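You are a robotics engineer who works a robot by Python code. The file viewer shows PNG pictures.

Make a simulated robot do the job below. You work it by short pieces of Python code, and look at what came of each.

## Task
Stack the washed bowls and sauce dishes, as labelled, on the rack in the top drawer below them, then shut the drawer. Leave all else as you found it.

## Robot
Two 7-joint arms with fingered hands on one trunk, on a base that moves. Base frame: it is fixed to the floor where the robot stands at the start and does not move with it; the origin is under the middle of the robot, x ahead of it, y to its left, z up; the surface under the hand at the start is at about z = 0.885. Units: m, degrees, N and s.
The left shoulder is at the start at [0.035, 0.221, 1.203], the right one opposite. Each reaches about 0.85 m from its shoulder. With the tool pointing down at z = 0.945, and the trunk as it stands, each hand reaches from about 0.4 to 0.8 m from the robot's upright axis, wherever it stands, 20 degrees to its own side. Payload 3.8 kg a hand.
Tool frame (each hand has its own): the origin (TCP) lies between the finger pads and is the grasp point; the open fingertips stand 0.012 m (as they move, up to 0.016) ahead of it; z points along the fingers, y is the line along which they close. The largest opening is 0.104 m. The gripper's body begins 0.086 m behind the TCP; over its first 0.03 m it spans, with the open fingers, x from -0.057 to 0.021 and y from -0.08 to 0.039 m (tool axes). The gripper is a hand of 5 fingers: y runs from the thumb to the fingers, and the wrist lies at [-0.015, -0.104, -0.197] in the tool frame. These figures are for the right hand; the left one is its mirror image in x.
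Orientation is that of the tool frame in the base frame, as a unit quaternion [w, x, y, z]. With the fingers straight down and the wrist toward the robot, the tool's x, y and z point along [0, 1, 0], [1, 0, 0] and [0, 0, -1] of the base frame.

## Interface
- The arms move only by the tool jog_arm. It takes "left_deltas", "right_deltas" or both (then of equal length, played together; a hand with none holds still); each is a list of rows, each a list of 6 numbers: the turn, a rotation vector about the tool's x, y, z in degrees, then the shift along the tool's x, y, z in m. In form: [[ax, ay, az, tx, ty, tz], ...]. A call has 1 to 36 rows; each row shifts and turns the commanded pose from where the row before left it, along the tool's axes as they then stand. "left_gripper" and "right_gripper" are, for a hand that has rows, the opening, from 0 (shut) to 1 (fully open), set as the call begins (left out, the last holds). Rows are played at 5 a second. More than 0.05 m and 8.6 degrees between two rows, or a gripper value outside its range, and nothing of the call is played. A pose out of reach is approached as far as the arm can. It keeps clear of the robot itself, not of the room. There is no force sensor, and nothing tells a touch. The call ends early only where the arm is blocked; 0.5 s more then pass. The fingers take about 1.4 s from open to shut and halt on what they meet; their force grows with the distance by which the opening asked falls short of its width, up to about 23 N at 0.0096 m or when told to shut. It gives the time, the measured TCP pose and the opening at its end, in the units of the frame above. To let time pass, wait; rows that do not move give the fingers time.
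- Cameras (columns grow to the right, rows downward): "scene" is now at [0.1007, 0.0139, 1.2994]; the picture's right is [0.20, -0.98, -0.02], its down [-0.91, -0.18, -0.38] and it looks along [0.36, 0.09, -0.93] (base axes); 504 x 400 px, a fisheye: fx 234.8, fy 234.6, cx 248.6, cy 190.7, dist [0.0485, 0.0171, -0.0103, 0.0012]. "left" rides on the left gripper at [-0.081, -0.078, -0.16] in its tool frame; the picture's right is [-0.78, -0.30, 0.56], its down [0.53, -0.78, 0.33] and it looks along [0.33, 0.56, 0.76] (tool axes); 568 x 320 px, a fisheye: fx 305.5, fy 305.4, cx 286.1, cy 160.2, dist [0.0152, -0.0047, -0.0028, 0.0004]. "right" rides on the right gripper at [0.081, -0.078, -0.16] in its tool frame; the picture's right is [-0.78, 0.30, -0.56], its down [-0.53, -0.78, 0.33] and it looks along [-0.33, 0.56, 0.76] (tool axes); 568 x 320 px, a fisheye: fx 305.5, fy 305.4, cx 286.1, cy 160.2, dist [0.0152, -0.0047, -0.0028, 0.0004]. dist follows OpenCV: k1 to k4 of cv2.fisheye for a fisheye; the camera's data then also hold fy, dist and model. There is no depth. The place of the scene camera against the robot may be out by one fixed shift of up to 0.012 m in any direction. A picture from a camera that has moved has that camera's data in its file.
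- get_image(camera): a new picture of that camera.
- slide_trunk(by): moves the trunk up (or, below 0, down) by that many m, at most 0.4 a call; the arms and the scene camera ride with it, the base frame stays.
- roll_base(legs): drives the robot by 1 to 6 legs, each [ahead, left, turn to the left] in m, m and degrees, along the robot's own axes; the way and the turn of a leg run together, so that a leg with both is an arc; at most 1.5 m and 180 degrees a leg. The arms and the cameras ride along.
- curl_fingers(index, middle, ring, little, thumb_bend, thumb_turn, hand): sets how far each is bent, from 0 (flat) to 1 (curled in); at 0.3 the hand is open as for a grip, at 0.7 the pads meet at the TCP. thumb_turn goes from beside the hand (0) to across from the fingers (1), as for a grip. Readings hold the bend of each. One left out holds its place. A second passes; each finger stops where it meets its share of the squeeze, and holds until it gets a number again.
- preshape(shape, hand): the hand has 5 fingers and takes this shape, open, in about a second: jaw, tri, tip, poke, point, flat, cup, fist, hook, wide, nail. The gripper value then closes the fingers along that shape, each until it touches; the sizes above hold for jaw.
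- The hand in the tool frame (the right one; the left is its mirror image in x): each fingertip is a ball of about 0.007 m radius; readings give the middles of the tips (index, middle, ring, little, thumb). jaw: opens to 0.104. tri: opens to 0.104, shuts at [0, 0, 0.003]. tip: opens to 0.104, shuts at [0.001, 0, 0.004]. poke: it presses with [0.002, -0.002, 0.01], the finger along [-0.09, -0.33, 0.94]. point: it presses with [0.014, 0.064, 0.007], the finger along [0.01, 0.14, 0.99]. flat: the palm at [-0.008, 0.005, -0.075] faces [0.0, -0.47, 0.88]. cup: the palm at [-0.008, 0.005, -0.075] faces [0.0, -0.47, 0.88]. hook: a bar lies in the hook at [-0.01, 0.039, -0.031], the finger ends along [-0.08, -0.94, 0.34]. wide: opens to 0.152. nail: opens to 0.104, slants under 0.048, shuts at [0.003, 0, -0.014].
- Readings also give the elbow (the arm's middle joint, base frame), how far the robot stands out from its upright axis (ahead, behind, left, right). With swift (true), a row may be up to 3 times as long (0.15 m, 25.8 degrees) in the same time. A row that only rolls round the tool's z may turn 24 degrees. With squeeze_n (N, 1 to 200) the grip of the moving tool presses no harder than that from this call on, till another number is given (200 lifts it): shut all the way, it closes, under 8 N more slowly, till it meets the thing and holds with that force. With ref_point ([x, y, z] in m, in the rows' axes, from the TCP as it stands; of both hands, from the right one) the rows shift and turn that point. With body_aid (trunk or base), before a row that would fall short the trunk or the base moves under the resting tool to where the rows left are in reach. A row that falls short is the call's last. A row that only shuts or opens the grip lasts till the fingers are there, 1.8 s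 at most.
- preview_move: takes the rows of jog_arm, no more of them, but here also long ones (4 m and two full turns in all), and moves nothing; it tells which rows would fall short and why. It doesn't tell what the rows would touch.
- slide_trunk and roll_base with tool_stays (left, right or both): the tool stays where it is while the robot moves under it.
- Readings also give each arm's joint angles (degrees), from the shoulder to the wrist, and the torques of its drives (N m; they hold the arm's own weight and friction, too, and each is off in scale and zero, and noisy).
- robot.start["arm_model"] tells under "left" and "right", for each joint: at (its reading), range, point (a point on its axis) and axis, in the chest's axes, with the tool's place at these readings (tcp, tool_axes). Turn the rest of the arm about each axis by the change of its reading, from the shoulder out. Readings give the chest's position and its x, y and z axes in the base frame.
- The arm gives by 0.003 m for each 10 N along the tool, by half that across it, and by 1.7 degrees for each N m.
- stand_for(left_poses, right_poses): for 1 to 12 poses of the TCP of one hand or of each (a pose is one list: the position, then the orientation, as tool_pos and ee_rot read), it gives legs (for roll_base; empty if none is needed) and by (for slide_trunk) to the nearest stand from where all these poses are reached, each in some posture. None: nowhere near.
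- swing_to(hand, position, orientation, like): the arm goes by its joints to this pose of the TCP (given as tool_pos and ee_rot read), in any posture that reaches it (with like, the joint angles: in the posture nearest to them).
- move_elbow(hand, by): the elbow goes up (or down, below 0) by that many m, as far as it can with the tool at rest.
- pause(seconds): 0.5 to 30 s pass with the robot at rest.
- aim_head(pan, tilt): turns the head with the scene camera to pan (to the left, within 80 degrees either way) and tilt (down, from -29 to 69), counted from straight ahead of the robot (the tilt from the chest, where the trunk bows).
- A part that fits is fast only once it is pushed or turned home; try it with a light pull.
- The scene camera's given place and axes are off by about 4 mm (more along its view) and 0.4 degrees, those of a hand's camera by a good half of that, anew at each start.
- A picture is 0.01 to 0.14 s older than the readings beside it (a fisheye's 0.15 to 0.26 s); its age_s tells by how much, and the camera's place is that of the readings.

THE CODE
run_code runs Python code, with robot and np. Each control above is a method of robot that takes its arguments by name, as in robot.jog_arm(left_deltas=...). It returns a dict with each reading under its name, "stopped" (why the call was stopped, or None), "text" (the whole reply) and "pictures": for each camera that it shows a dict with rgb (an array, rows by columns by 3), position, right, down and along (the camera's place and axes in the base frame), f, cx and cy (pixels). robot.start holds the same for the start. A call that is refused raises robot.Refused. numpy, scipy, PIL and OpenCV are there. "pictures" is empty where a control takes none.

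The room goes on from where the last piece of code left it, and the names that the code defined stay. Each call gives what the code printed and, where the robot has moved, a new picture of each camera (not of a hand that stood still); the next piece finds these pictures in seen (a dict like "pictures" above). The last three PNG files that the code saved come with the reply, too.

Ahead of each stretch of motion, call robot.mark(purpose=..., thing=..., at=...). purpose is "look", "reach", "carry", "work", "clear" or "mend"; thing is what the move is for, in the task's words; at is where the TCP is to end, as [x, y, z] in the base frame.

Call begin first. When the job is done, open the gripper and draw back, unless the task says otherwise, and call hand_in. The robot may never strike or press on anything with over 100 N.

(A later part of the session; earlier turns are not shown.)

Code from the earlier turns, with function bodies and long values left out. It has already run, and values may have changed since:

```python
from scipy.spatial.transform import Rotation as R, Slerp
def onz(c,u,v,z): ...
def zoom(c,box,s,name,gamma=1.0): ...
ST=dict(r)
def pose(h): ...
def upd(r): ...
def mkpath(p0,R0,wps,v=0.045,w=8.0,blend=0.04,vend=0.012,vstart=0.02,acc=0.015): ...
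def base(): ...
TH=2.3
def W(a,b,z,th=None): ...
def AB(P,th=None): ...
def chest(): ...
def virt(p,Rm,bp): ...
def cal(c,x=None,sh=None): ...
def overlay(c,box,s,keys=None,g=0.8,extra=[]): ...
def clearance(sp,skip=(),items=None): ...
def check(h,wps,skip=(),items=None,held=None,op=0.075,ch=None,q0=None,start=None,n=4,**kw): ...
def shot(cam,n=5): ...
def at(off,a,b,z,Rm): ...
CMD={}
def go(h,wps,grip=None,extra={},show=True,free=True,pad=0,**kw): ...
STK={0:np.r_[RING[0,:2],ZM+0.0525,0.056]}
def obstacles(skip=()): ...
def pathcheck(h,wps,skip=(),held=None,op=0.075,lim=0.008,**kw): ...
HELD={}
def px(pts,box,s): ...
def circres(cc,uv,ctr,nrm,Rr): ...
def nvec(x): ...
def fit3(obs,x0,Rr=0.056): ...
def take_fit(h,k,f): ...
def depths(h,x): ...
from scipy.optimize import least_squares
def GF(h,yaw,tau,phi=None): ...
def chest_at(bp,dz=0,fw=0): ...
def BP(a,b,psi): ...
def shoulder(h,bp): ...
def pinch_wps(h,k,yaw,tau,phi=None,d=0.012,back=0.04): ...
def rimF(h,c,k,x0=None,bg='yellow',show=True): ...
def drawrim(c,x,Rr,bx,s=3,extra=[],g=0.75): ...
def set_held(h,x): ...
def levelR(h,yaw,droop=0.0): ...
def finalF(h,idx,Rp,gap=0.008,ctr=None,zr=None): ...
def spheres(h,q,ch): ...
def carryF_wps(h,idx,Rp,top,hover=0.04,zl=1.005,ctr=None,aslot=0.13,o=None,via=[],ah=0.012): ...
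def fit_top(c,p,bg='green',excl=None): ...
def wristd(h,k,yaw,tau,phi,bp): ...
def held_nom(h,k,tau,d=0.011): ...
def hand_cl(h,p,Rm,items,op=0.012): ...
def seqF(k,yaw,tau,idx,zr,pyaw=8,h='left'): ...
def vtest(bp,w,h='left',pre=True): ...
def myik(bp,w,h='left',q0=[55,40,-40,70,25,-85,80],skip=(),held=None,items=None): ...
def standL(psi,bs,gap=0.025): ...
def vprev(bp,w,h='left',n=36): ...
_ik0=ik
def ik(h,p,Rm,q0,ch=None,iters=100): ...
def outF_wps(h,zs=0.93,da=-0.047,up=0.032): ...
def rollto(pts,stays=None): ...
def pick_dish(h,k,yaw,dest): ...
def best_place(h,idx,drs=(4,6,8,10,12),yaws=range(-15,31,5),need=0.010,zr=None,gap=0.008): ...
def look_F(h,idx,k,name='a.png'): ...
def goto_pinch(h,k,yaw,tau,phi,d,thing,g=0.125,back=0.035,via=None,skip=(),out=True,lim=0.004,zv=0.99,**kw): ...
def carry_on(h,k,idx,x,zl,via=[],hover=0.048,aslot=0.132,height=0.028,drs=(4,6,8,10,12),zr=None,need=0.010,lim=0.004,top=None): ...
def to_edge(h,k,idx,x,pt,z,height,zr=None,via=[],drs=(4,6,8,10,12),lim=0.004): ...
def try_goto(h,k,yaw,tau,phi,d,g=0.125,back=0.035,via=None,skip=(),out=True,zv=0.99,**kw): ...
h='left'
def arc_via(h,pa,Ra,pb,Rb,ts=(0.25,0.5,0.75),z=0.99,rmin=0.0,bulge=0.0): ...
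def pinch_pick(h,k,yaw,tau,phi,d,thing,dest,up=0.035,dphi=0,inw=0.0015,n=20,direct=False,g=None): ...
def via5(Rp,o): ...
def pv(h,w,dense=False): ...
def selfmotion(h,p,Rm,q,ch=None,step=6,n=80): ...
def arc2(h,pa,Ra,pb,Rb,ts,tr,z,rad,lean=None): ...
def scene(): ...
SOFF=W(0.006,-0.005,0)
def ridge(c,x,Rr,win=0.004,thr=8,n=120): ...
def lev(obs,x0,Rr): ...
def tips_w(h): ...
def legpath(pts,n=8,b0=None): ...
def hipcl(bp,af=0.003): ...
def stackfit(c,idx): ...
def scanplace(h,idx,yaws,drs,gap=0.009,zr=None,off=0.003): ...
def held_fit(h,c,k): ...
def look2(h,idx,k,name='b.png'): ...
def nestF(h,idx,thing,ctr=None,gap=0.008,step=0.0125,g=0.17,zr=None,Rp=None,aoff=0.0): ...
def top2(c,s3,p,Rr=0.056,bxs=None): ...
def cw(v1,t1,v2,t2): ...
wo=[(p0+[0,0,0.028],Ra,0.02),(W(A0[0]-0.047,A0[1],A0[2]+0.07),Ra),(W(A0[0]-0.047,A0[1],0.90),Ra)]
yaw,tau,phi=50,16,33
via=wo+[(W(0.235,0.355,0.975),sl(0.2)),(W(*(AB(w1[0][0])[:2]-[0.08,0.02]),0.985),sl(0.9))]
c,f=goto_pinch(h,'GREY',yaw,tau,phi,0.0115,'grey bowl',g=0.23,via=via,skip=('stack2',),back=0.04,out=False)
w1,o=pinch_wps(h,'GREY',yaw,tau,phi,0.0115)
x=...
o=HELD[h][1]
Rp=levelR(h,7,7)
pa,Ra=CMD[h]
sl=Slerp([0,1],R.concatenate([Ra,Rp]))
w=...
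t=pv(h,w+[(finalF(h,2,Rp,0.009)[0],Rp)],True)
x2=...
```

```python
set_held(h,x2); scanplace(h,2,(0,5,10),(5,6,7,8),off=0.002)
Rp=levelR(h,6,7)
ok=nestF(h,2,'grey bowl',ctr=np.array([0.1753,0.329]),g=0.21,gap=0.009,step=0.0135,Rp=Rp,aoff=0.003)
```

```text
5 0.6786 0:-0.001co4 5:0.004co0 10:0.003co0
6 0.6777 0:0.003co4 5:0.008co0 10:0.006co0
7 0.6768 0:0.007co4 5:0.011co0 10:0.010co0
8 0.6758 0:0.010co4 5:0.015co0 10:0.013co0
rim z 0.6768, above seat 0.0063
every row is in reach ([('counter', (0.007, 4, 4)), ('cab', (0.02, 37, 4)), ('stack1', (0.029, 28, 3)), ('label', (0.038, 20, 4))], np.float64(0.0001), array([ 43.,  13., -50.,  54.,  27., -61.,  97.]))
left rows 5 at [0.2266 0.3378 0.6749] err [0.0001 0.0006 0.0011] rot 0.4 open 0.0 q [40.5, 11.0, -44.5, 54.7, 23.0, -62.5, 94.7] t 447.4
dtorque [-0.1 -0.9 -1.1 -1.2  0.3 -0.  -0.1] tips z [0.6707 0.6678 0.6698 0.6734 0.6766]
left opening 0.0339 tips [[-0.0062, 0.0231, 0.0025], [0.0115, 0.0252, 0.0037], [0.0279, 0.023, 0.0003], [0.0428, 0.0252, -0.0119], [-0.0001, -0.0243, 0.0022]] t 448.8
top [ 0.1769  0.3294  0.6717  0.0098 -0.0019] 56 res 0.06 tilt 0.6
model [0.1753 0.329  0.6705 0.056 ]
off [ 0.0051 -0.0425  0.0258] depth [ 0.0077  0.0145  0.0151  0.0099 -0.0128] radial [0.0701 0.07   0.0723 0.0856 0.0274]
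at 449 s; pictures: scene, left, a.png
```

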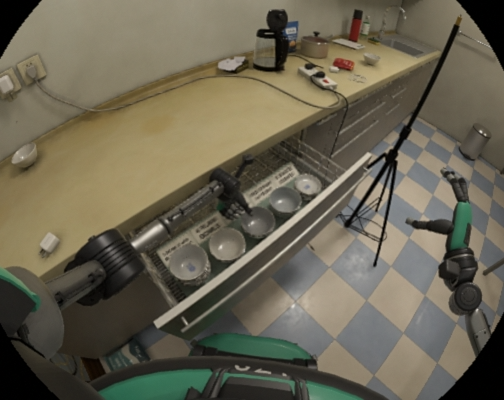

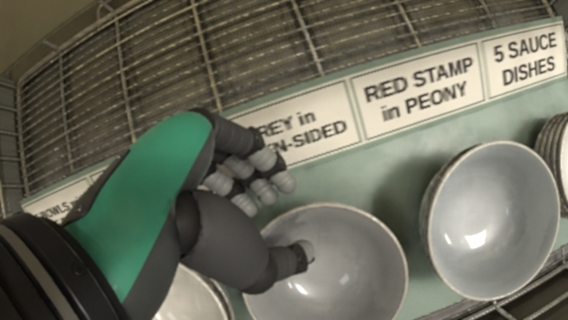

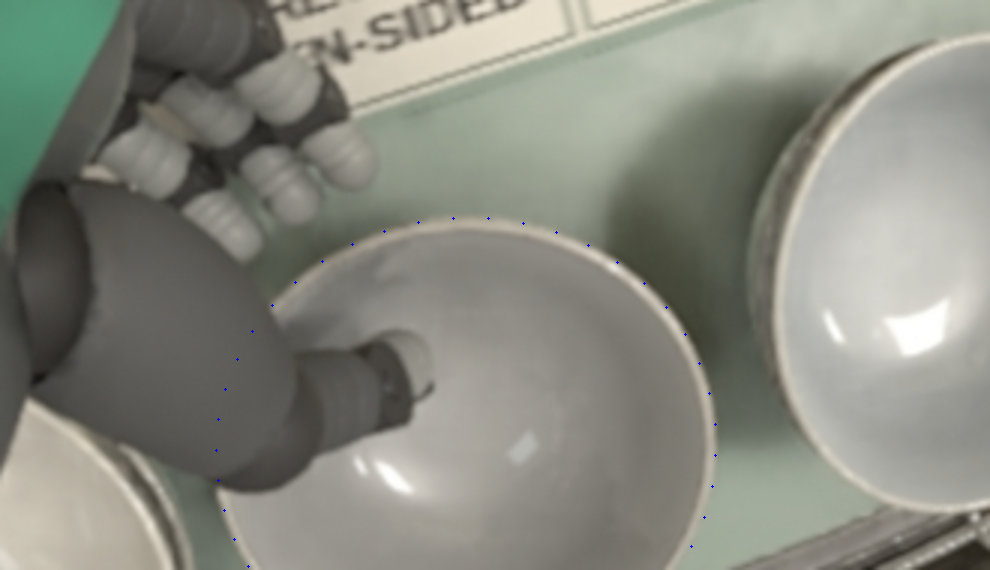

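```python
S3=BP(-0.125,0.825,-50); print([hipcl(b_) for b_ in legpath([S3])], AB(shoulder(h,S3)).round(3))
wo=outF_wps(h,up=0.026,zs=0.90); pa,Ra=wo[-1][:2]; wo=wo+[(W(0.215,0.345,0.975),Ra)]
print(pathcheck(h,wo,skip=('stack2',),op=0.024))
b0=base(); Rz=R.from_euler('z',S3[2]-b0[2],degrees=True); pr=Rz.apply(wo[-1][0]-np.r_[b0[:2],0])+np.r_[S3[:2],0]; print('rides to',AB(pr).round(3))
for yaw,tau in ((100,22),(115,22),(115,26),(130,20)):
    w1,o=pinch_wps(h,'I',yaw,tau,33,0.0115); sl=Slerp([0,1],R.concatenate([Ra,w1[0][1]]))
    via=[(W(0.52,0.58,0.985),sl(0.35)),(W(0.70,0.80,0.985),sl(0.75))]
    V=[virt(x_[0],x_[1],S3)+tuple(x_[2:]) for x_ in via+w1]
    ch=chest_at(S3); q=np.array([60,25,-30,90,30,-90,100.])
    for pp,RR in mkpath(pr,Ra,via+w1): q,e,_=ik(h,pp,RR,q,ch)
    print(yaw,tau,pv(h,wo+V,True)[:120],q.round(),round(e,4),hand_cl(h,w1[0][0],w1[0][1],{},0.022)[:2])
```

```text
[np.float64(0.018), np.float64(0.023), np.float64(0.023), np.float64(0.025), np.float64(0.027), np.float64(0.03), np.float64(0.035), np.float64(0.037)] [0.063 0.945 1.204]
every row is in reach ([('counter', (0.015, 4, 0)), ('cab', (0.023, 37, 0)), ('stack1', (0.034, 28, 1)), ('label', (0.048, 19, 0))], np.float64(0.0002), array([  56.,   22.,  -39.,   93.,   38., -105.,  103.]))
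True
rides to [0.297 0.451 0.975]
100 22 left hand would fall short: row 29, 30 (row 29: the arm is stretched; short by 0.008 m and 0.0 degrees; the last pose is [ 70.  53.  -5.  17.  15. -75. 115.] 0.0102 [(0.056, 'counter', 15), (0.079, 'bottles', 29)]
115 22 every row is in reach [ 78.  52. -31.  11.  30. -75. 134.] 0.001 [(0.056, 'counter', 15), (0.098, 'bottles', 29)]
115 26 every row is in reach [ 64.  57. -28.  29.  34. -79. 144.] 0.0001 [(0.055, 'counter', 15), (0.1, 'cab', 15)]
130 20 every row is in reach [ 79.  50. -33.  11.  29. -80. 149.] 0.0029 [(0.057, 'counter', 15), (0.102, 'cab', 15)]
at 449 s; pictures: scene
```

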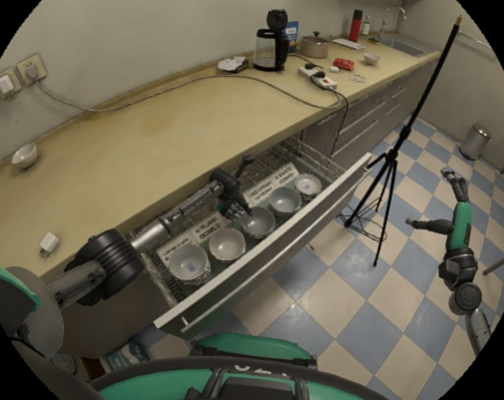

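```python
S3=BP(-0.116,0.817,-50); cl=[hipcl(b_) for b_ in legpath([S3])]; print(cl)
if min(cl)<0.014:
    pts=[BP(-0.185,0.77,-49),S3]; cl=[hipcl(b_) for b_ in legpath(pts)]; print(cl)
else: pts=[S3]
robot.mark(purpose='clear',thing='grey bowl',at=[float(v) for v in wo[-1][0]])
if min(cl)>=0.014 and go(h,wo,vend=0.03):
    yaw,tau,phi=115,25,33
    w1,o=pinch_wps(h,'I',yaw,tau,phi,0.0115)
    robot.mark(purpose='reach',thing='plain bowl',at=[float(v) for v in w1[-1][0]])
    rollto(pts); pa,Ra=CMD[h]; sl=Slerp([0,1],R.concatenate([Ra,w1[0][1]]))
    via=[(W(0.53,0.58,0.985),sl(0.3)),(W(0.70,0.80,0.985),sl(0.72))]
    print(pv(h,via+w1,True),check(h,via+w1,items=obstacles(('I',)),op=0.022,start=CMD[h]),ST[h+'_joint angles'])
```

```text
[np.float64(0.016), np.float64(0.02), np.float64(0.018), np.float64(0.019), np.float64(0.019), np.float64(0.021), np.float64(0.025), np.float64(0.026)]
left rows 10 at [0.2147 0.3464 0.9771] err [-0.0003  0.0014  0.0021] rot 0.3 open 0.0343 q [52.7, 17.6, -34.1, 93.2, 31.8, -108.5, 99.6] t 451.2
legs [[-0.017, 0.151, -1.8]] base [-0.1132  0.8152] -50.1 stands out [0.598, 0.379, 0.366, 0.477] t 458.2
every row is in reach ([('counter', (0.015, 23, 20)), ('cab', (0.06, 23, 20)), ('bottles', (0.104, 37, 18)), ('railL', (0.241, 23, 7))], np.float64(0.0002), array([ 57.,  61., -25.,  36.,  37., -82., 145.])) [52.6, 17.6, -34.1, 93.2, 31.8, -108.4, 99.6]
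at 458 s; pictures: scene, right, left
```

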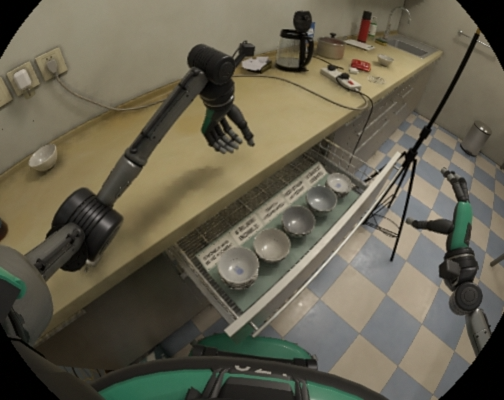

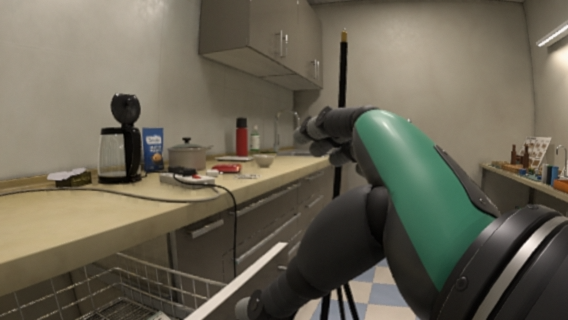

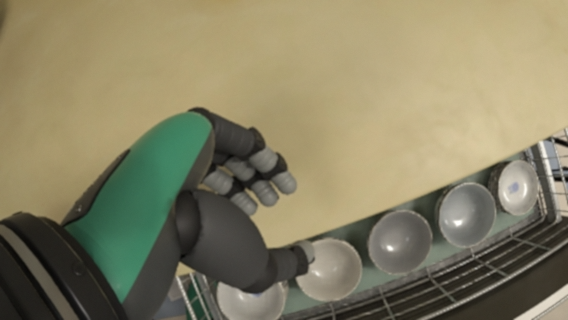

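```python
s2=scene(); overlay(s2,(180,140,380,310),5,keys=[],extra=[STK[i] for i in range(5)],g=0.7).save('c.png')
c,f=goto_pinch(h,'I',yaw,tau,phi,0.0115,'plain bowl',g=0.2,via=via,back=0.04,out=False)
```

```text
every row is in reach ([('counter', (0.015, 23, 20)), ('cab', (0.06, 23, 20)), ('bottles', (0.104, 37, 18)), ('railL', (0.241, 23, 7))], np.float64(0.0002), array([ 57.,  61., -25.,  36.,  37., -82., 145.]))
every row is in reach ([('I', (0.01, 18, 16)), ('counter', (0.055, 23, 18)), ('cab', (0.1, 23, 18)), ('bottles', (0.102, 37, 18))], np.float64(0.0002), array([ 51.,  66., -19.,  48.,  40., -89., 147.]))
left rows 19 at [0.757  0.9713 0.968 ] err [ 0.0011  0.0019 -0.0017] rot 0.2 open 0.0324 q [48.1, 54.5, 7.8, 48.1, 14.6, -93.7, 137.6] t 462.3
fit I [0.7904 0.9164 0.9375 0.056 ] 21 0.17 map [0.7905 0.915  0.9375 0.056 ] [0.7901 0.9165 0.9385 0.056 ] elbow [0.348 0.982 1.103]
at 462 s; pictures: scene, left, c.png, b.png
```

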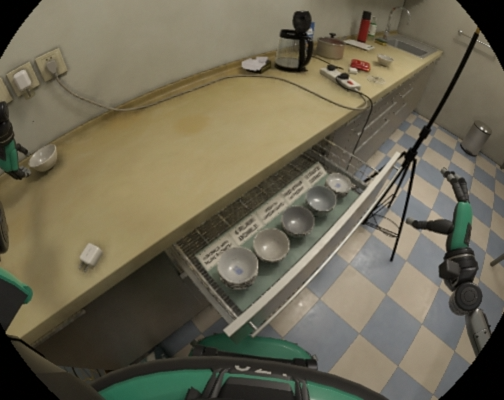

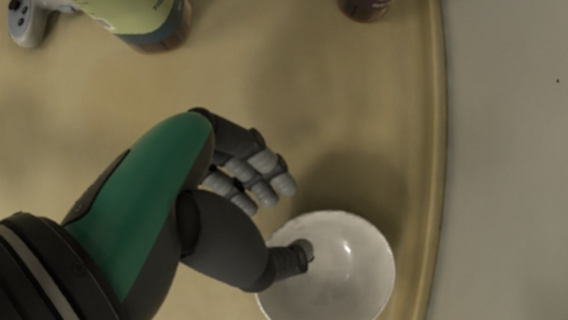

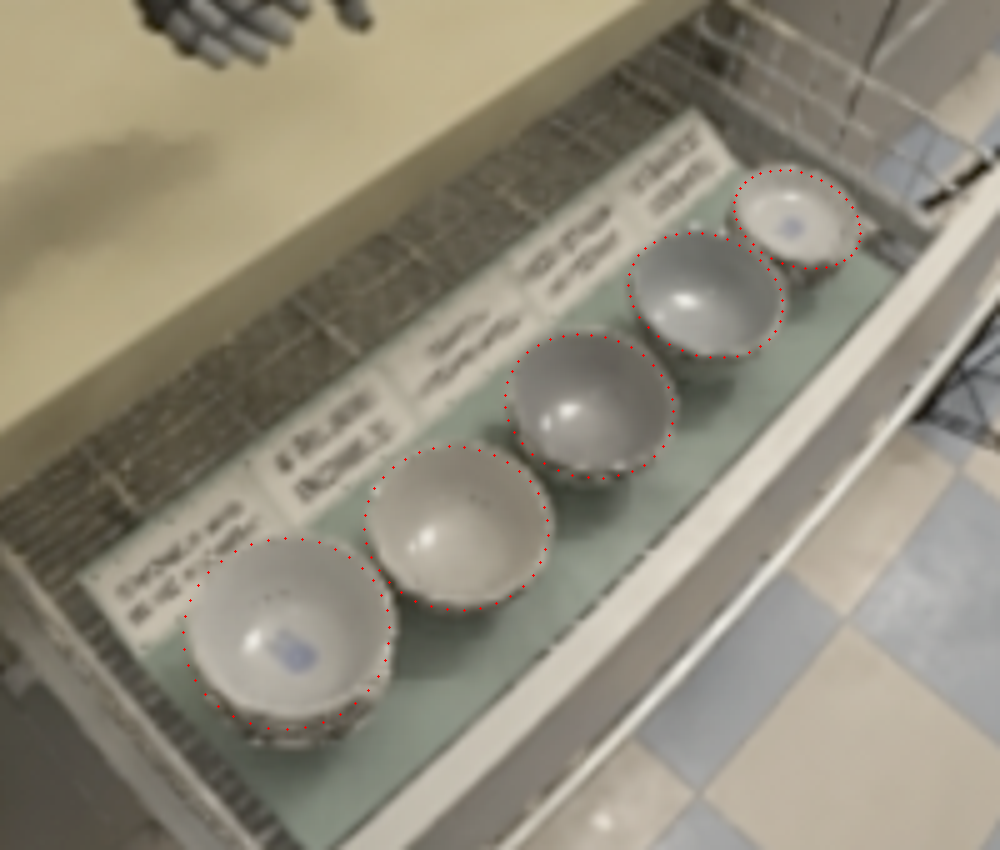

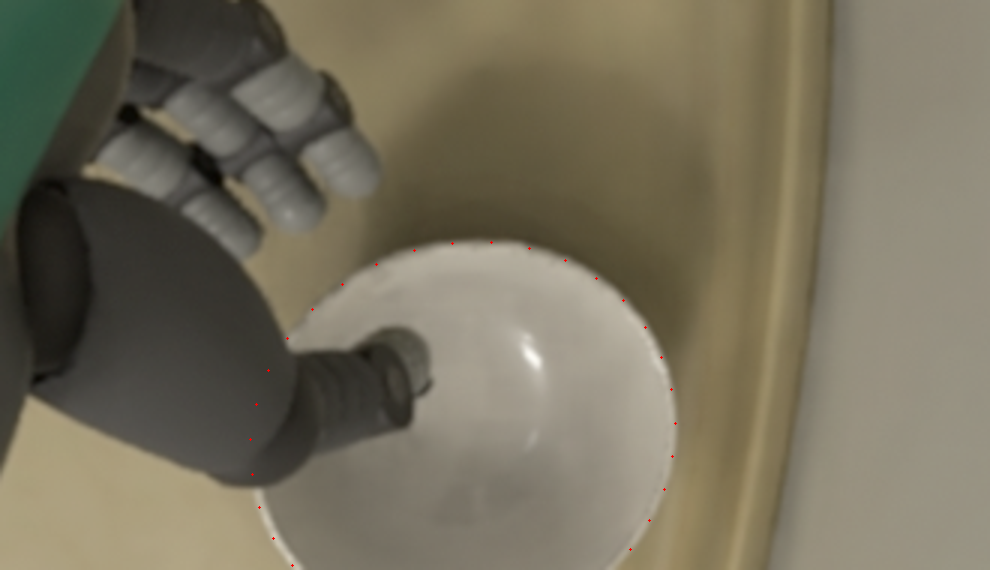

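```python
take_fit(h,'I',f); tau=24
w1,o=pinch_wps(h,'I',yaw,tau,phi,0.0115)
t=pv(h,w1[1:]+[(w1[-1][0]+[0,0,0.04],w1[-1][1])],True); print(t)
if t.startswith('every'): c,x=pinch_pick(h,'I',yaw,tau,phi,0.0115,'plain bowl',W(0.223,0.465,0.69),g=0.19,up=0.035)
```

```text
every row is in reach
left rows 3 at [0.7689 0.9622 0.9284] err [-0.0004 -0.     -0.0013] rot 0.3 open 0.03 q [55.4, 51.8, 3.7, 35.2, 11.6, -85.6, 136.0] t 463.4
tips z [0.9164 0.9104 0.9066 0.9101 0.9379]
closed 0.0 [[-0.0071, 0.0047, 0.0037], [0.0111, 0.0062, 0.0028], [0.0282, 0.0019, 0.0009], [0.0434, 0.0027, -0.0123], [0.0003, -0.0084, 0.002]] [0.7, 0.7, 0.71, 0.71, 0.69, 1.0] [0.9254 0.9191 0.9171 0.9217 0.9313]
rim [0.7902 0.9131 0.9369 0.0015 0.0178] n 26 res 0.10 off [ 0.0101 -0.0497  0.0197] droop -0.9 side -0.5
left rows 3 at [0.7682 0.9627 0.9627] err [-0.0011  0.0005 -0.002 ] rot 0.1 open 0.0 q [57.2, 52.8, 3.6, 38.4, 11.1, -90.1, 135.5] t 466.2
rim [0.7901 0.9136 0.9701 0.0087 0.0031] n 34 res 0.08 off [ 0.0102 -0.0492  0.0207] droop 0.1 side -0.5
0.0 [[-0.0066, 0.0031, 0.0032], [0.0114, 0.005, 0.0035], [0.0269, -0.0003, 0.0005], [0.0426, 0.0016, -0.0119], [0.0002, -0.009, 0.002]] [0.7, 0.71, 0.72, 0.72, 0.69, 1.0]
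off [ 0.0102 -0.0492  0.0207] depth [0.0093 0.0168 0.0171 0.0141 0.0041] radial [0.0569 0.0543 0.0528 0.067  0.0453]
at 466 s; pictures: scene, left, a.png
```

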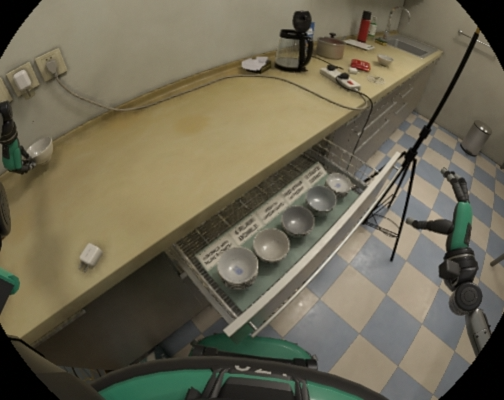

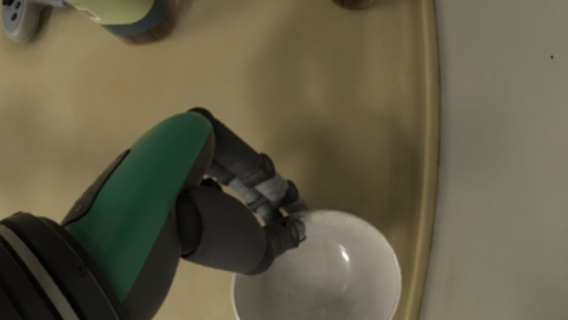

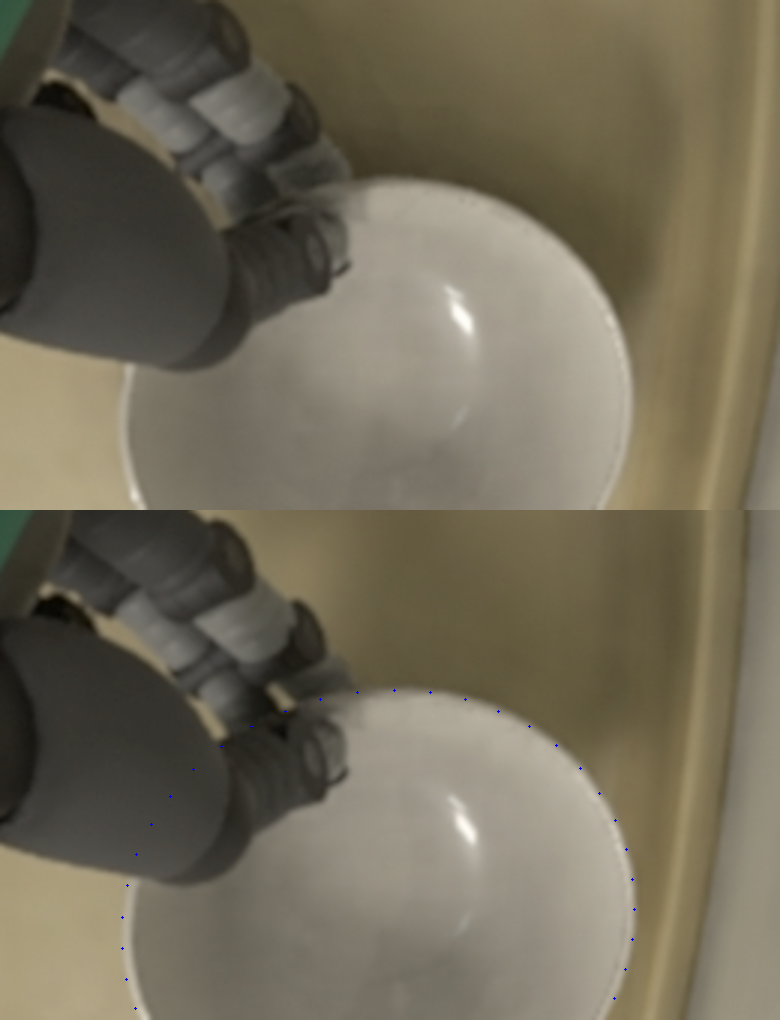

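```python
set_held(h,x); o=HELD[h][1]
scanplace(h,1,(-5,0,5,10),(5,7,9),off=0.003)
Rp=levelR(h,2,7); pa,Ra=CMD[h]; sl=Slerp([0,1],R.concatenate([Ra,Rp]))
w=[(at(o,0.70,0.74,0.975,sl(0.28)),sl(0.28)),(at(o,0.47,0.535,0.975,sl(0.72)),sl(0.72)),(at(o,0.165,0.458,0.955,Rp),Rp),(at(o,0.134,0.456,0.88,Rp),Rp),(at(o,0.135,0.456,0.757,Rp),Rp),(at(o,0.153,0.456,0.733,Rp),Rp,0.03)]
t=pv(h,w+[(finalF(h,1,Rp,0.009)[0],Rp)],True); print(t)
print(pathcheck(h,w,held=(o,0.056,0.0525),op=0.008,lim=0.004))
```

```text
5 0.6929 -5:0.006co4 0:0.014co4 5:0.015co0 10:0.015co0
7 0.6912 -5:0.013co4 0:0.021co4 5:0.022co0 10:0.020s028
9 0.6895 -5:0.020co4 0:0.024ca29 5:0.028ca29 10:0.020s028
every row is in reach
every row is in reach ([('stack1', (0.007, 54, 24)), ('counter', (0.016, 39, 24)), ('frontrail', (0.024, 48, 23)), ('panel', (0.025, 48, 22))], np.float64(0.0001), array([ 34.,  23., -59.,  90.,  18., -73., 121.]))
True
at 466 s; pictures: scene
```

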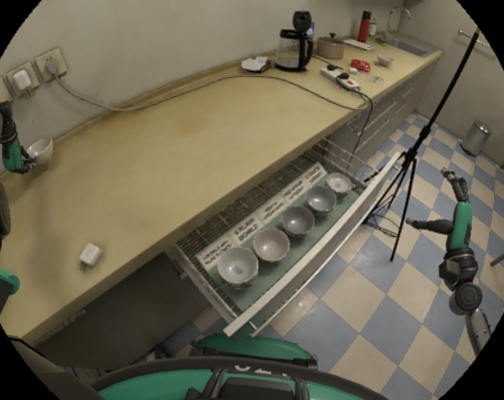

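```python
if go(h,w[:3],vend=0.04):
    print('elbow',AB(np.array(ST['left_elbow'])).round(3))
    t=pv(h,w[3:]+[(finalF(h,1,Rp,0.009)[0],Rp)],True); print(t)
    q=np.array(ST[h+'_joint angles']); worst=9
    for pp,RR in mkpath(*CMD[h],w[3:]+[(finalF(h,1,Rp,0.009)[0],Rp)]):
        q,e,_=_ik0(h,pp,RR,q,chest(),100); worst=min(worst,clearance(spheres(h,q,chest())[7:])['counter'][0])
    print('forearm and elbow to counter',round(worst,3),q.round())
    if t.startswith('every') and worst>0.01 and pathcheck(h,w[3:],held=(o,0.056,0.0525),op=0.008,lim=0.004) and go(h,w[3:],vstart=0.035):
        c,x2=look2(h,1,'I'); print(fit_top(c,STK[2]),STK[2])
```

```text
left rows 19 at [0.2177 0.4581 0.9552] err [-0.0017 -0.0011  0.001 ] rot 0.3 open 0.0 q [41.7, 17.1, -39.8, 111.2, 23.9, -107.8, 111.4] t 470.5
elbow [0.251 0.832 0.989]
every row is in reach
forearm and elbow to counter 0.019 [ 28.  17. -50.  82.  13. -67. 112.]
every row is in reach ([('stack1', (0.007, 54, 7)), ('counter', (0.016, 39, 7)), ('frontrail', (0.024, 48, 6)), ('panel', (0.025, 48, 4))], np.float64(0.0001), array([ 34.,  22., -59.,  91.,  18., -73., 120.]))
left rows 7 at [0.2092 0.4569 0.7322] err [ 0.0019 -0.0003  0.    ] rot 0.4 open 0.0 q [27.5, 18.1, -49.6, 90.5, 12.4, -74.6, 113.3] t 472.3
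rim [ 0.1561  0.453   0.729  -0.0799  0.0463] n 43 res 0.04 droop 4.5 side 2.8
off [ 0.0088 -0.0464  0.0248] depth [0.004  0.0101 0.0093 0.0056 0.0001] radial [0.0553 0.0543 0.0535 0.069  0.0448]
0.0 [[-0.0053, 0.0031, 0.0041], [0.0106, 0.0049, 0.0043], [0.0276, -0.0016, 0.0006], [0.0426, 0.0016, -0.0119], [0.0007, -0.0077, 0.0036]]
top [ 0.1827  0.3288  0.6697 -0.0309 -0.0276] 102 res 0.13 tilt 2.4
[ 0.18271718  0.32879517  0.66967361 -0.03089339 -0.02756557] [0.17693882 0.32940905 0.67165446 0.056     ]
at 472 s; pictures: scene, left, b.png
```

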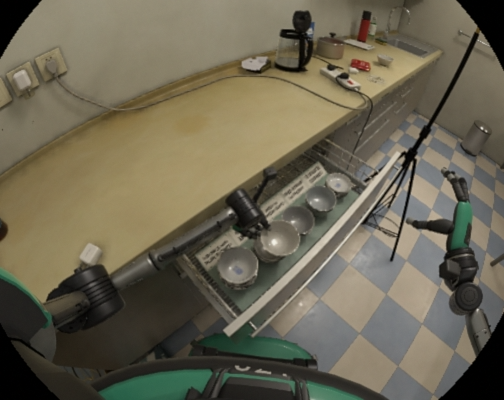

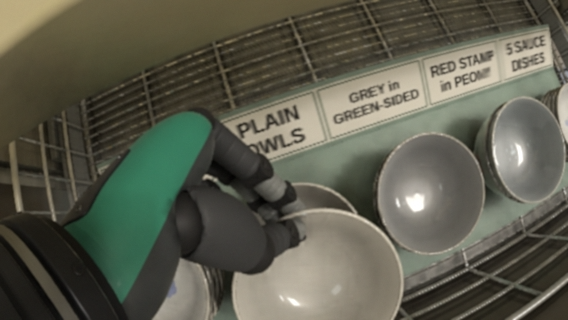

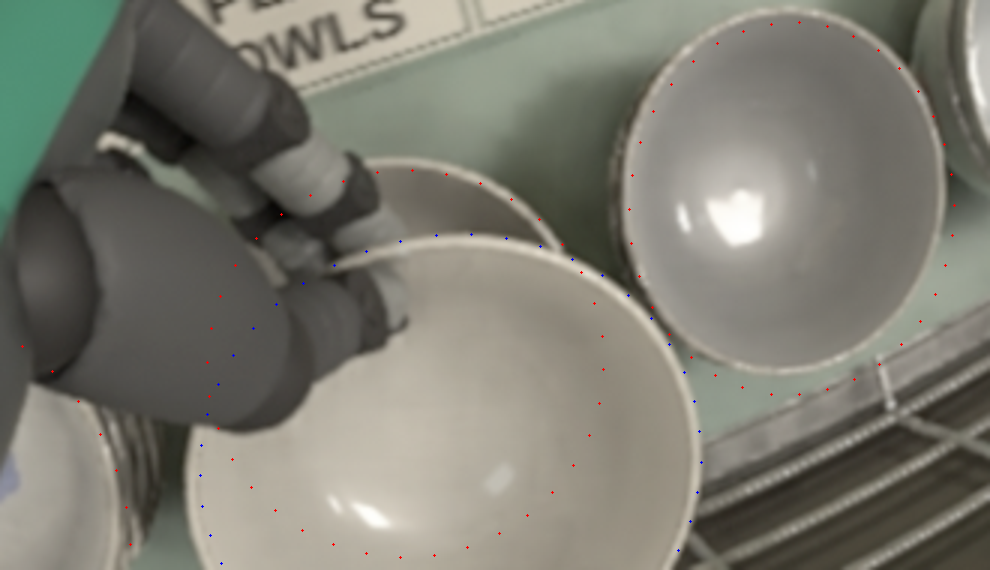

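```python
print('elbow',AB(np.array(ST['left_elbow'])).round(3))
uvh=ridge(c,x2,0.056,win=0.003,thr=4); uvh=uvh[uvh[:,0]>300]
uvl=px([(190,470),(193,520),(205,563),(195,437)],(170,130),3)
r_=fit3([(c,uvh,1),(c,uvl,2)],x2,0.0547); print(r_); x2=r_[0]
uvh=ridge(c,x2,0.056,win=0.003,thr=4); res=circres(cal(c),uvh,W(*x2[:3]),nvec(x2[3:]),0.0547); uvh=uvh[np.abs(res)<0.8]; r_=fit3([(c,uvh,1)],x2,0.0547); print(len(uvh),r_); x2=r_[0]; depths(h,x2)
uvt=px([(372,162),(410,160),(450,167),(490,183),(525,208),(552,237)],(170,130),3)
s_=least_squares(lambda x:circres(cal(c),uvt,W(x[0],x[1],0.6695),np.array([0,0,1.]),0.0547),STK[1][:2],x_scale=0.002); print(s_.x.round(4),np.abs(s_.fun).mean().round(2),STK[1])
drawrim(c,x2,0.056,(170,130,500,320),extra=[np.r_[s_.x,0.6695,0.056]]).save('b.png')
```

```text
elbow [0.213 0.881 0.947]
(array([ 0.1569,  0.4543,  0.7366, -0.1186, -0.0125]), np.float64(0.08), array([0.0001, 0.0001, 0.0002, 0.0074, 0.0078]))
44 (array([ 0.1567,  0.4539,  0.7335, -0.1068,  0.0168]), np.float64(0.06), array([0.0006, 0.001 , 0.0062, 0.0338, 0.0526]))
off [ 0.0077 -0.0478  0.0205] depth [0.0099 0.0164 0.0158 0.0128 0.0058] radial [0.0542 0.0528 0.0518 0.0674 0.0437]
[0.1794 0.4574] 0.09 [0.1743 0.456  0.671  0.056 ]
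at 472 s; pictures: b.png
```

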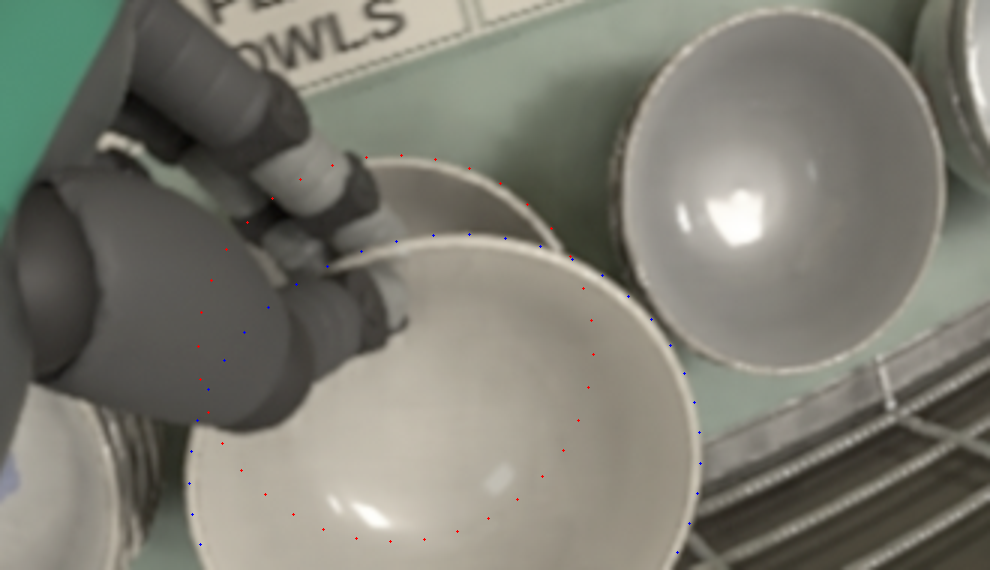

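```python
x2=np.array([0.1568,0.4542,0.7355,-0.115,-0.005]); set_held(h,x2); STK[1][:3]=[0.1794,0.4572,0.670]
scanplace(h,1,(0,3,6),(5,6,7),off=0.0025)
Rp=levelR(h,3,6.5)
ok=nestF(h,1,'plain bowl',ctr=np.array([0.1768,0.457]),g=0.21,gap=0.009,step=0.0135,Rp=Rp,aoff=0.005)
print('elbow',AB(np.array(ST['left_elbow'])).round(3))
```

```text
5 0.6938 0:0.012co4 3:0.014co0 6:0.014co0
6 0.6930 0:0.016co4 3:0.017co0 6:0.017co0
7 0.6922 0:0.019ca29 3:0.020co0 6:0.020co0
rim z 0.6926, above seat 0.0091
every row is in reach ([('counter', (0.015, 39, 0)), ('cab', (0.022, 37, 4)), ('stack0', (0.029, 28, 0)), ('label', (0.048, 25, 4))], np.float64(0.0002), array([ 32.,  21., -57.,  83.,  16., -66., 119.]))
left rows 5 at [0.2258 0.4619 0.6897] err [-0.0022  0.0006  0.0005] rot 0.5 open 0.0 q [27.0, 17.8, -49.9, 82.6, 12.0, -67.1, 113.9] t 473.6
dtorque [-0.1  0.4 -0.9 -0.3  0.1 -0.2 -0. ] tips z [0.6864 0.68   0.679  0.6826 0.6899]
left opening 0.0334 tips [[-0.0058, 0.0232, 0.0043], [0.0106, 0.0237, 0.0036], [0.0276, 0.0243, 0.0001], [0.0427, 0.0252, -0.0106], [-0.0002, -0.0232, 0.0034]] t 475.1
top [0.1768 0.4568 0.6793 0.0499 0.0722] 55 res 0.09 tilt 5.0
model [0.1768 0.457  0.6835 0.056 ]
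off [ 0.0125 -0.041   0.0299] depth [-0.0026  0.0022  0.005   0.001  -0.0199] radial [0.0714 0.0698 0.0732 0.0832 0.028 ]
elbow [0.208 0.881 0.946]
at 475 s; pictures: scene, left, a.png
```

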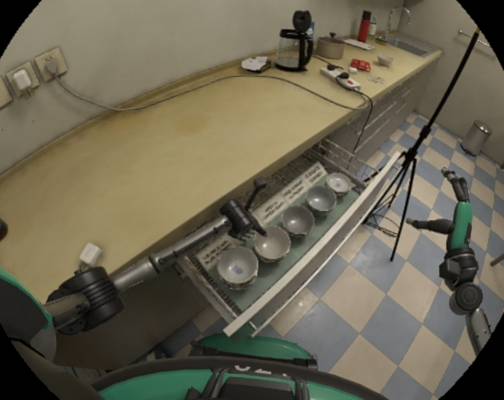

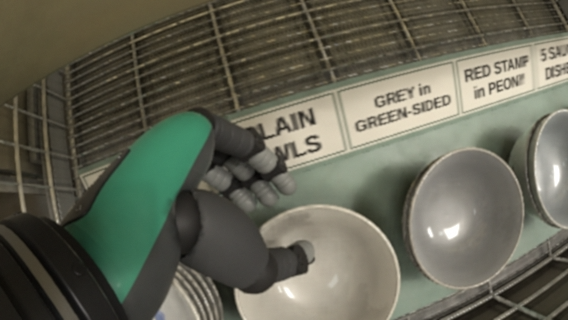

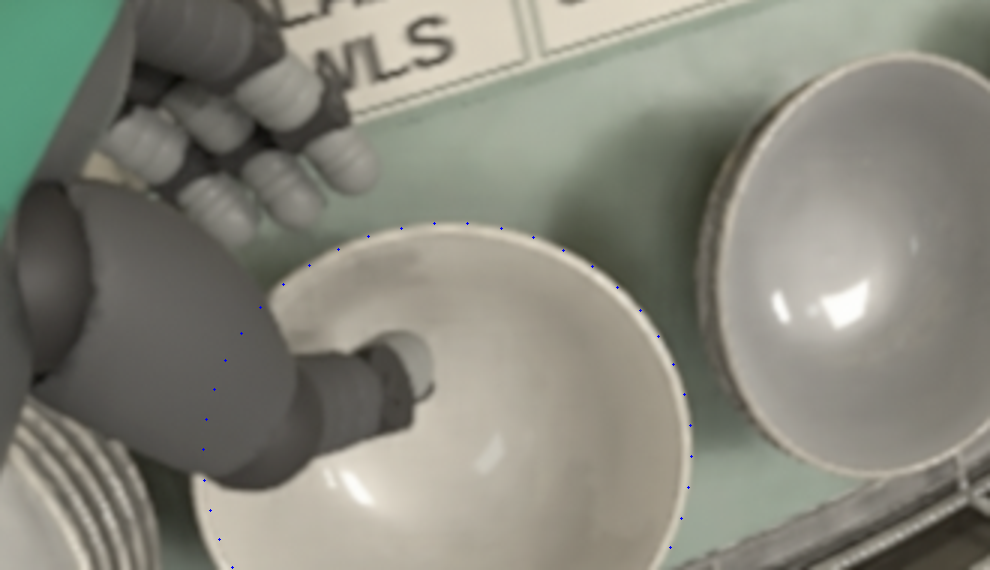

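```python
c=shot(h,6); xt=np.r_[STK[1][:3],0.05,0.07]
uvh=ridge(c,xt,0.056,win=0.003,thr=4); uvh=uvh[uvh[:,0]>300]
uvl=px([(196,490),(202,525),(216,560),(275,297),(300,273)],(170,130),3)
r_=fit3([(c,uvh,1),(c,uvl,1.5)],xt,0.0547); print(r_); xt=r_[0]
drawrim(c,xt,0.056,(170,130,500,320)).save('a.png')
print(ST['stands out'],ST['right_joint angles'],AB(pose('right')[0]),AB(np.array(ST['right_elbow'])),ST['right_opening'],ST['right_shape'] if 'right_shape' in ST else None)
s2=scene(); zoom(s2,(300,5,460,105),6,'b.png',0.8); print(AB(onz(s2,385,58,0.9375)))
```

```text
(array([ 0.1773,  0.4577,  0.6859, -0.007 ,  0.0021]), np.float64(0.13), array([0.0001, 0.0001, 0.0002, 0.0128, 0.0109]))
[0.53, 0.379, 0.367, 0.476] [-39.7, 36.9, 16.4, 130.2, 95.4, 18.8, -23.7] [-0.08630298  0.26827962  0.9846    ] [-0.49326479  0.63871015  1.0157    ] 0.1158 wide
[ 0.43568962 -0.79877537  0.9375    ]
at 475 s; pictures: a.png, b.png
```

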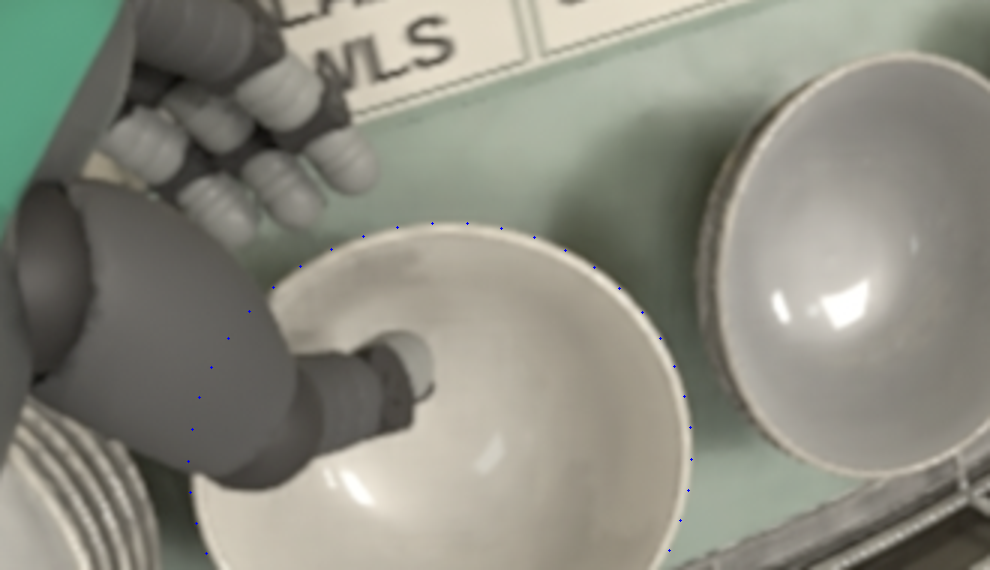

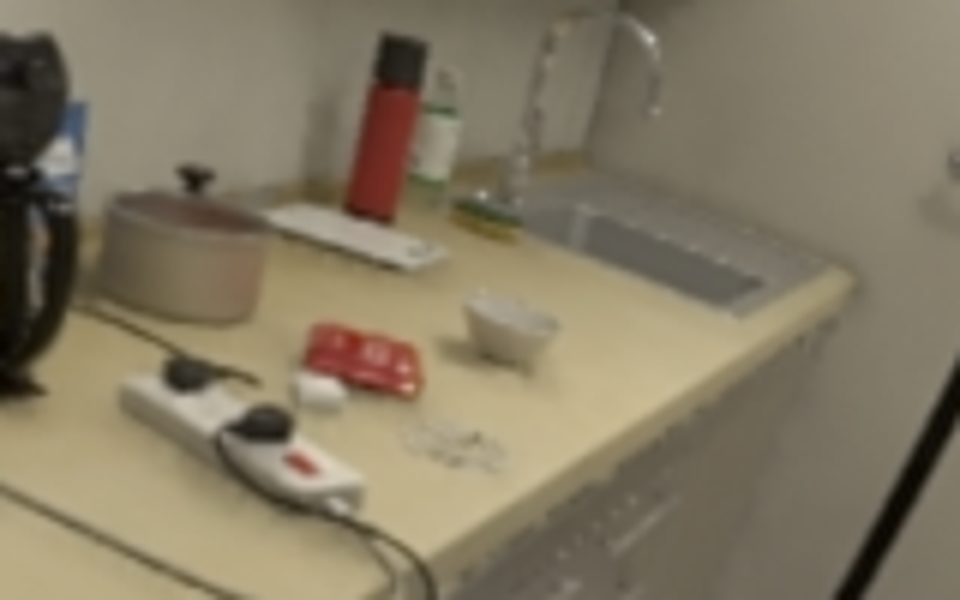

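```python
STK[1]=np.array([0.1745,0.4565,0.685,0.056])
FLOOR={'foot1':(-0.264,-0.288),'foot2':(-0.029,-0.681),'foot3':(0.316,-0.315),'cordA':(-0.21,-0.43),'cordB':(-0.21,-0.58),'t1leg':(-1.036,-0.893),'t1corner':(-0.96,-0.82),'t2leg':(-1.17,-0.06),'paper':(0.01,1.09)}
def bodyxy(bp,P):
    A=AB(np.r_[bp[:2],0])[:2]; ps=np.radians(bp[2]-TH); d=np.array(P)-A; return np.array([d[0]*np.cos(ps)+d[1]*np.sin(ps),-d[0]*np.sin(ps)+d[1]*np.cos(ps)])
def worldab(bp,u):
    A=AB(np.r_[bp[:2],0])[:2]; ps=np.radians(bp[2]-TH); return A+[u[0]*np.cos(ps)-u[1]*np.sin(ps),u[0]*np.sin(ps)+u[1]*np.cos(ps)]
def routecheck(pts,b0=None,lefthand=None):
    bs=legpath(pts,10,b0); out={}
    for k_,P in FLOOR.items():
        out[k_]=round(float(min(np.linalg.norm(np.maximum(0,np.maximum(np.array([-0.39,-0.27])-bodyxy(b_,P),bodyxy(b_,P)-np.array([0.235,0.27])))) for b_ in bs)),3)
    out['hip']=min(hipcl(b_) for b_ in bs); bn=tuple(base())
    arms={'Rel':bodyxy(bn,AB(np.array(ST['right_elbow']))[:2]),'Rhand':bodyxy(bn,AB(pose('right')[0])[:2]),'Lel':bodyxy(bn,AB(np.array(ST['left_elbow']))[:2]),'Lhand':bodyxy(bn,AB(pose('left')[0])[:2]) if lefthand is None else lefthand}
    for k_,u in arms.items():
        P=np.array([worldab(b_,u) for b_ in bs]); out[k_]='pole %.2f amin %.2f at b %.2f'%(np.linalg.norm(P-[0.03,-0.35],axis=1).min(),P[:,0].min(),P[P[:,0].argmin(),1])
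    return out
SJ=BP(-0.39,-0.86,-60)
route=[BP(-0.32,0.68,-56),BP(-0.60,0.15,-90),BP(-0.60,-0.42,-90),SJ]
print(routecheck(route)); print(AB(shoulder(h,SJ)))
wo=outF_wps(h,up=0.02,zs=0.90); wo[0]=(wo[0][0]+W(-0.004,0,0),)+wo[0][1:]; pa,Ra=wo[-1][:2]; wo=wo+[(W(0.175,0.47,0.985),Ra)]
print(pathcheck(h,wo,skip=('stack1',),op=0.024))
```

```text
{'foot1': 0.065, 'foot2': 0.132, 'foot3': 0.614, 'cordA': 0.09, 'cordB': 0.026, 't1leg': 0.244, 't1corner': 0.145, 't2leg': 0.292, 'paper': 0.024, 'hip': np.float64(0.023), 'Rel': 'pole 1.02 amin -1.00 at b 0.26', 'Rhand': 'pole 0.60 amin -0.93 at b -0.29', 'Lel': 'pole 0.34 amin -0.31 at b -0.01', 'Lhand': 'pole 0.40 amin -0.57 at b -0.34'}
[-0.18554489 -0.77143927  1.2017226 ]
every row is in reach ([('counter', (0.017, 12, 2)), ('stack0', (0.023, 28, 2)), ('cab', (0.028, 37, 0)), ('label', (0.057, 24, 0))], np.float64(0.0002), array([  49.,   19.,  -47.,  117.,   31., -113.,  124.]))
True
at 475 s; pictures: scene
```

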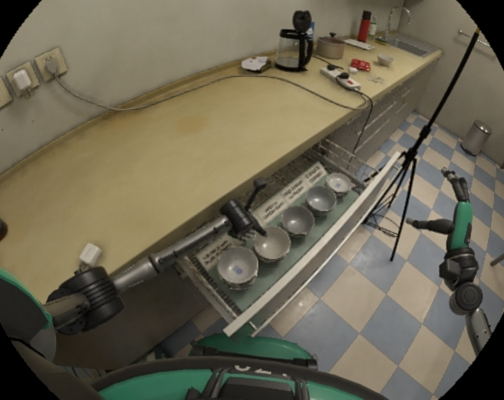

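```python
robot.mark(purpose='clear',thing='plain bowl',at=[float(v) for v in wo[-1][0]])
if go(h,wo,vend=0.02):
    robot.mark(purpose='look',thing='the way to the last plain bowl',at=[float(v) for v in pose(h)[0]])
    upd(robot.aim_head(pan=-50,tilt=35)); s=shot('scene',6); zoom(s,(0,0,504,400),2,'a.png',0.8)
    print(ST['stands out'])
```

```text
left rows 9 at [0.175  0.4682 0.9851] err [ 0.     -0.0018  0.0001] rot 0.4 open 0.0334 q [44.6, 14.8, -43.6, 116.8, 25.3, -115.3, 120.0] t 477.2
[0.491, 0.379, 0.344, 0.476]
at 479 s; pictures: scene, left, a.png
```

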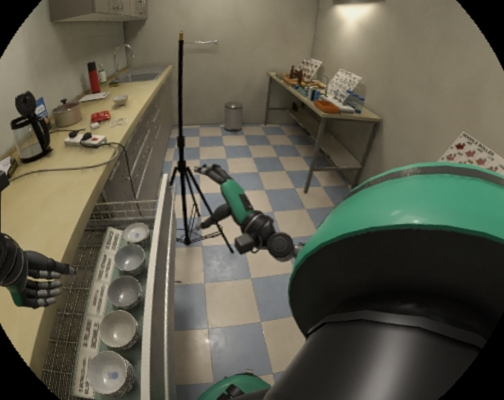

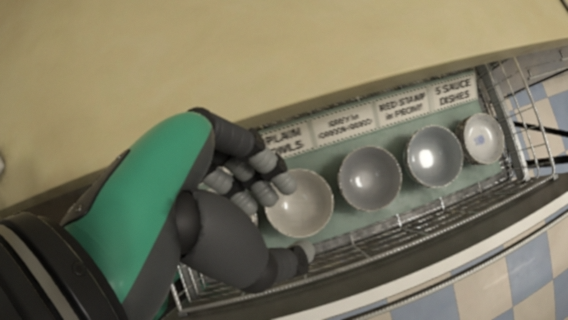

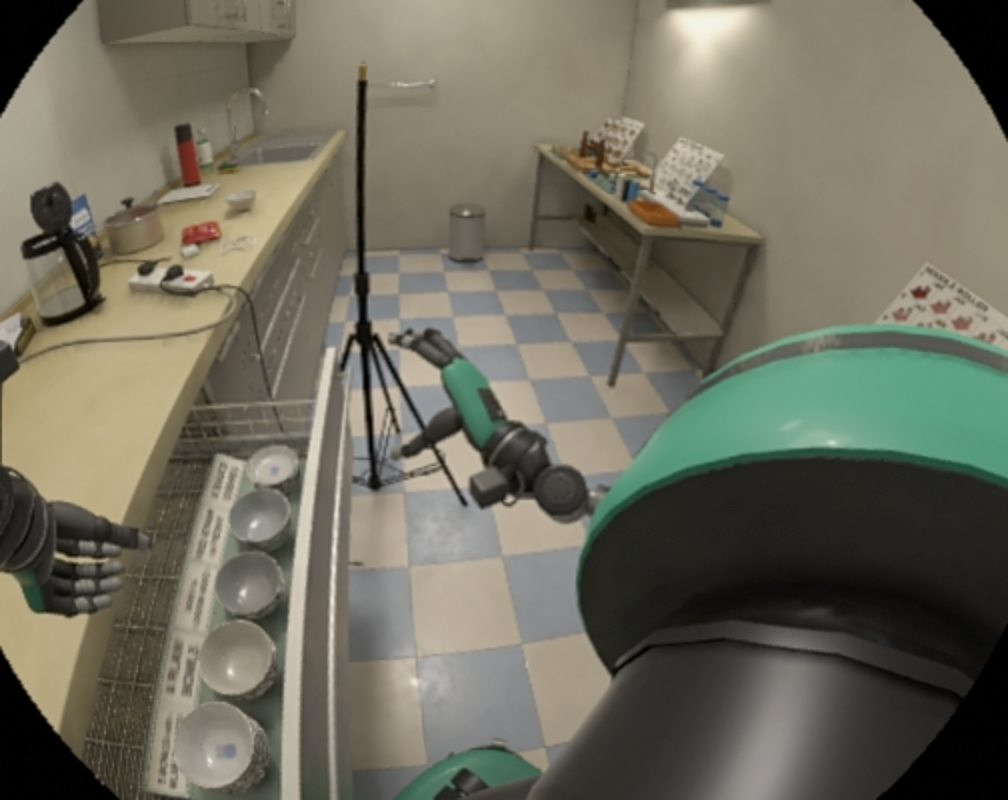

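```python
sc=cal(s); sc['position']=sc['position']+SOFF
for nm,(u,v,z_) in {'foot1':(464/2,503/2,0),'t1 leg':(611/2,385/2,0),'t1 corner':(640/2,232/2,0.8),'J':(240/2,195/2,0.9375),'orange':(635/2,207/2,0.84)}.items(): print(nm,AB(onz(sc,u,v,z_)).round(3))
for route in ([BP(-0.34,0.65,-58),BP(-0.585,-0.22,-84),BP(-0.40,-0.86,-60)],[BP(-0.36,0.62,-62),BP(-0.59,-0.2,-82),BP(-0.41,-0.85,-60)],[BP(-0.34,0.65,-58),BP(-0.57,0.1,-80),BP(-0.56,-0.45,-76),BP(-0.40,-0.86,-60)]):
    print(routecheck(route)); bs=legpath(route,10); u=bodyxy(tuple(base()),AB(pose('right')[0])[:2]); P=np.array([worldab(b_,u) for b_ in bs]); print('   right hand to t1 corner/edge',np.round([p_[0]+0.96 for p_ in P if p_[1]<-0.72],2).min())
```

```text
foot1 [-0.251 -0.304  0.   ]
t1 leg [-1.021 -0.897  0.   ]
t1 corner [-0.924 -0.794  0.8  ]
J [ 0.443 -0.828  0.938]
orange [-0.977 -0.972  0.84 ]
{'foot1': 0.0, 'foot2': 0.141, 'foot3': 0.501, 'cordA': 0.066, 'cordB': 0.019, 't1leg': 0.297, 't1corner': 0.195, 't2leg': 0.263, 'paper': 0.027, 'hip': np.float64(0.019), 'Rel': 'pole 1.00 amin -1.00 at b -0.15', 'Rhand': 'pole 0.56 amin -0.87 at b -0.69', 'Lel': 'pole 0.25 amin -0.28 at b -0.42', 'Lhand': 'pole 0.32 amin -0.54 at b -0.67'}
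   right hand to t1 corner/edge 0.12
{'foot1': 0.0, 'foot2': 0.143, 'foot3': 0.524, 'cordA': 0.064, 'cordB': 0.018, 't1leg': 0.294, 't1corner': 0.191, 't2leg': 0.25, 'paper': 0.029, 'hip': np.float64(0.015), 'Rel': 'pole 1.00 amin -1.01 at b -0.15', 'Rhand': 'pole 0.59 amin -0.86 at b -0.68', 'Lel': 'pole 0.27 amin -0.28 at b -0.39', 'Lhand': 'pole 0.35 amin -0.53 at b -0.65'}
   right hand to t1 corner/edge 0.13
{'foot1': 0.0, 'foot2': 0.141, 'foot3': 0.574, 'cordA': 0.046, 'cordB': 0.024, 't1leg': 0.297, 't1corner': 0.195, 't2leg': 0.254, 'paper': 0.027, 'hip': np.float64(0.019), 'Rel': 'pole 1.01 amin -0.99 at b -0.04', 'Rhand': 'pole 0.59 amin -0.82 at b -0.39', 'Lel': 'pole 0.28 amin -0.26 at b -0.08', 'Lhand': 'pole 0.41 amin -0.49 at b -0.34'}
   right hand to t1 corner/edge 0.16
at 479 s; pictures: none, as the robot has not moved
```

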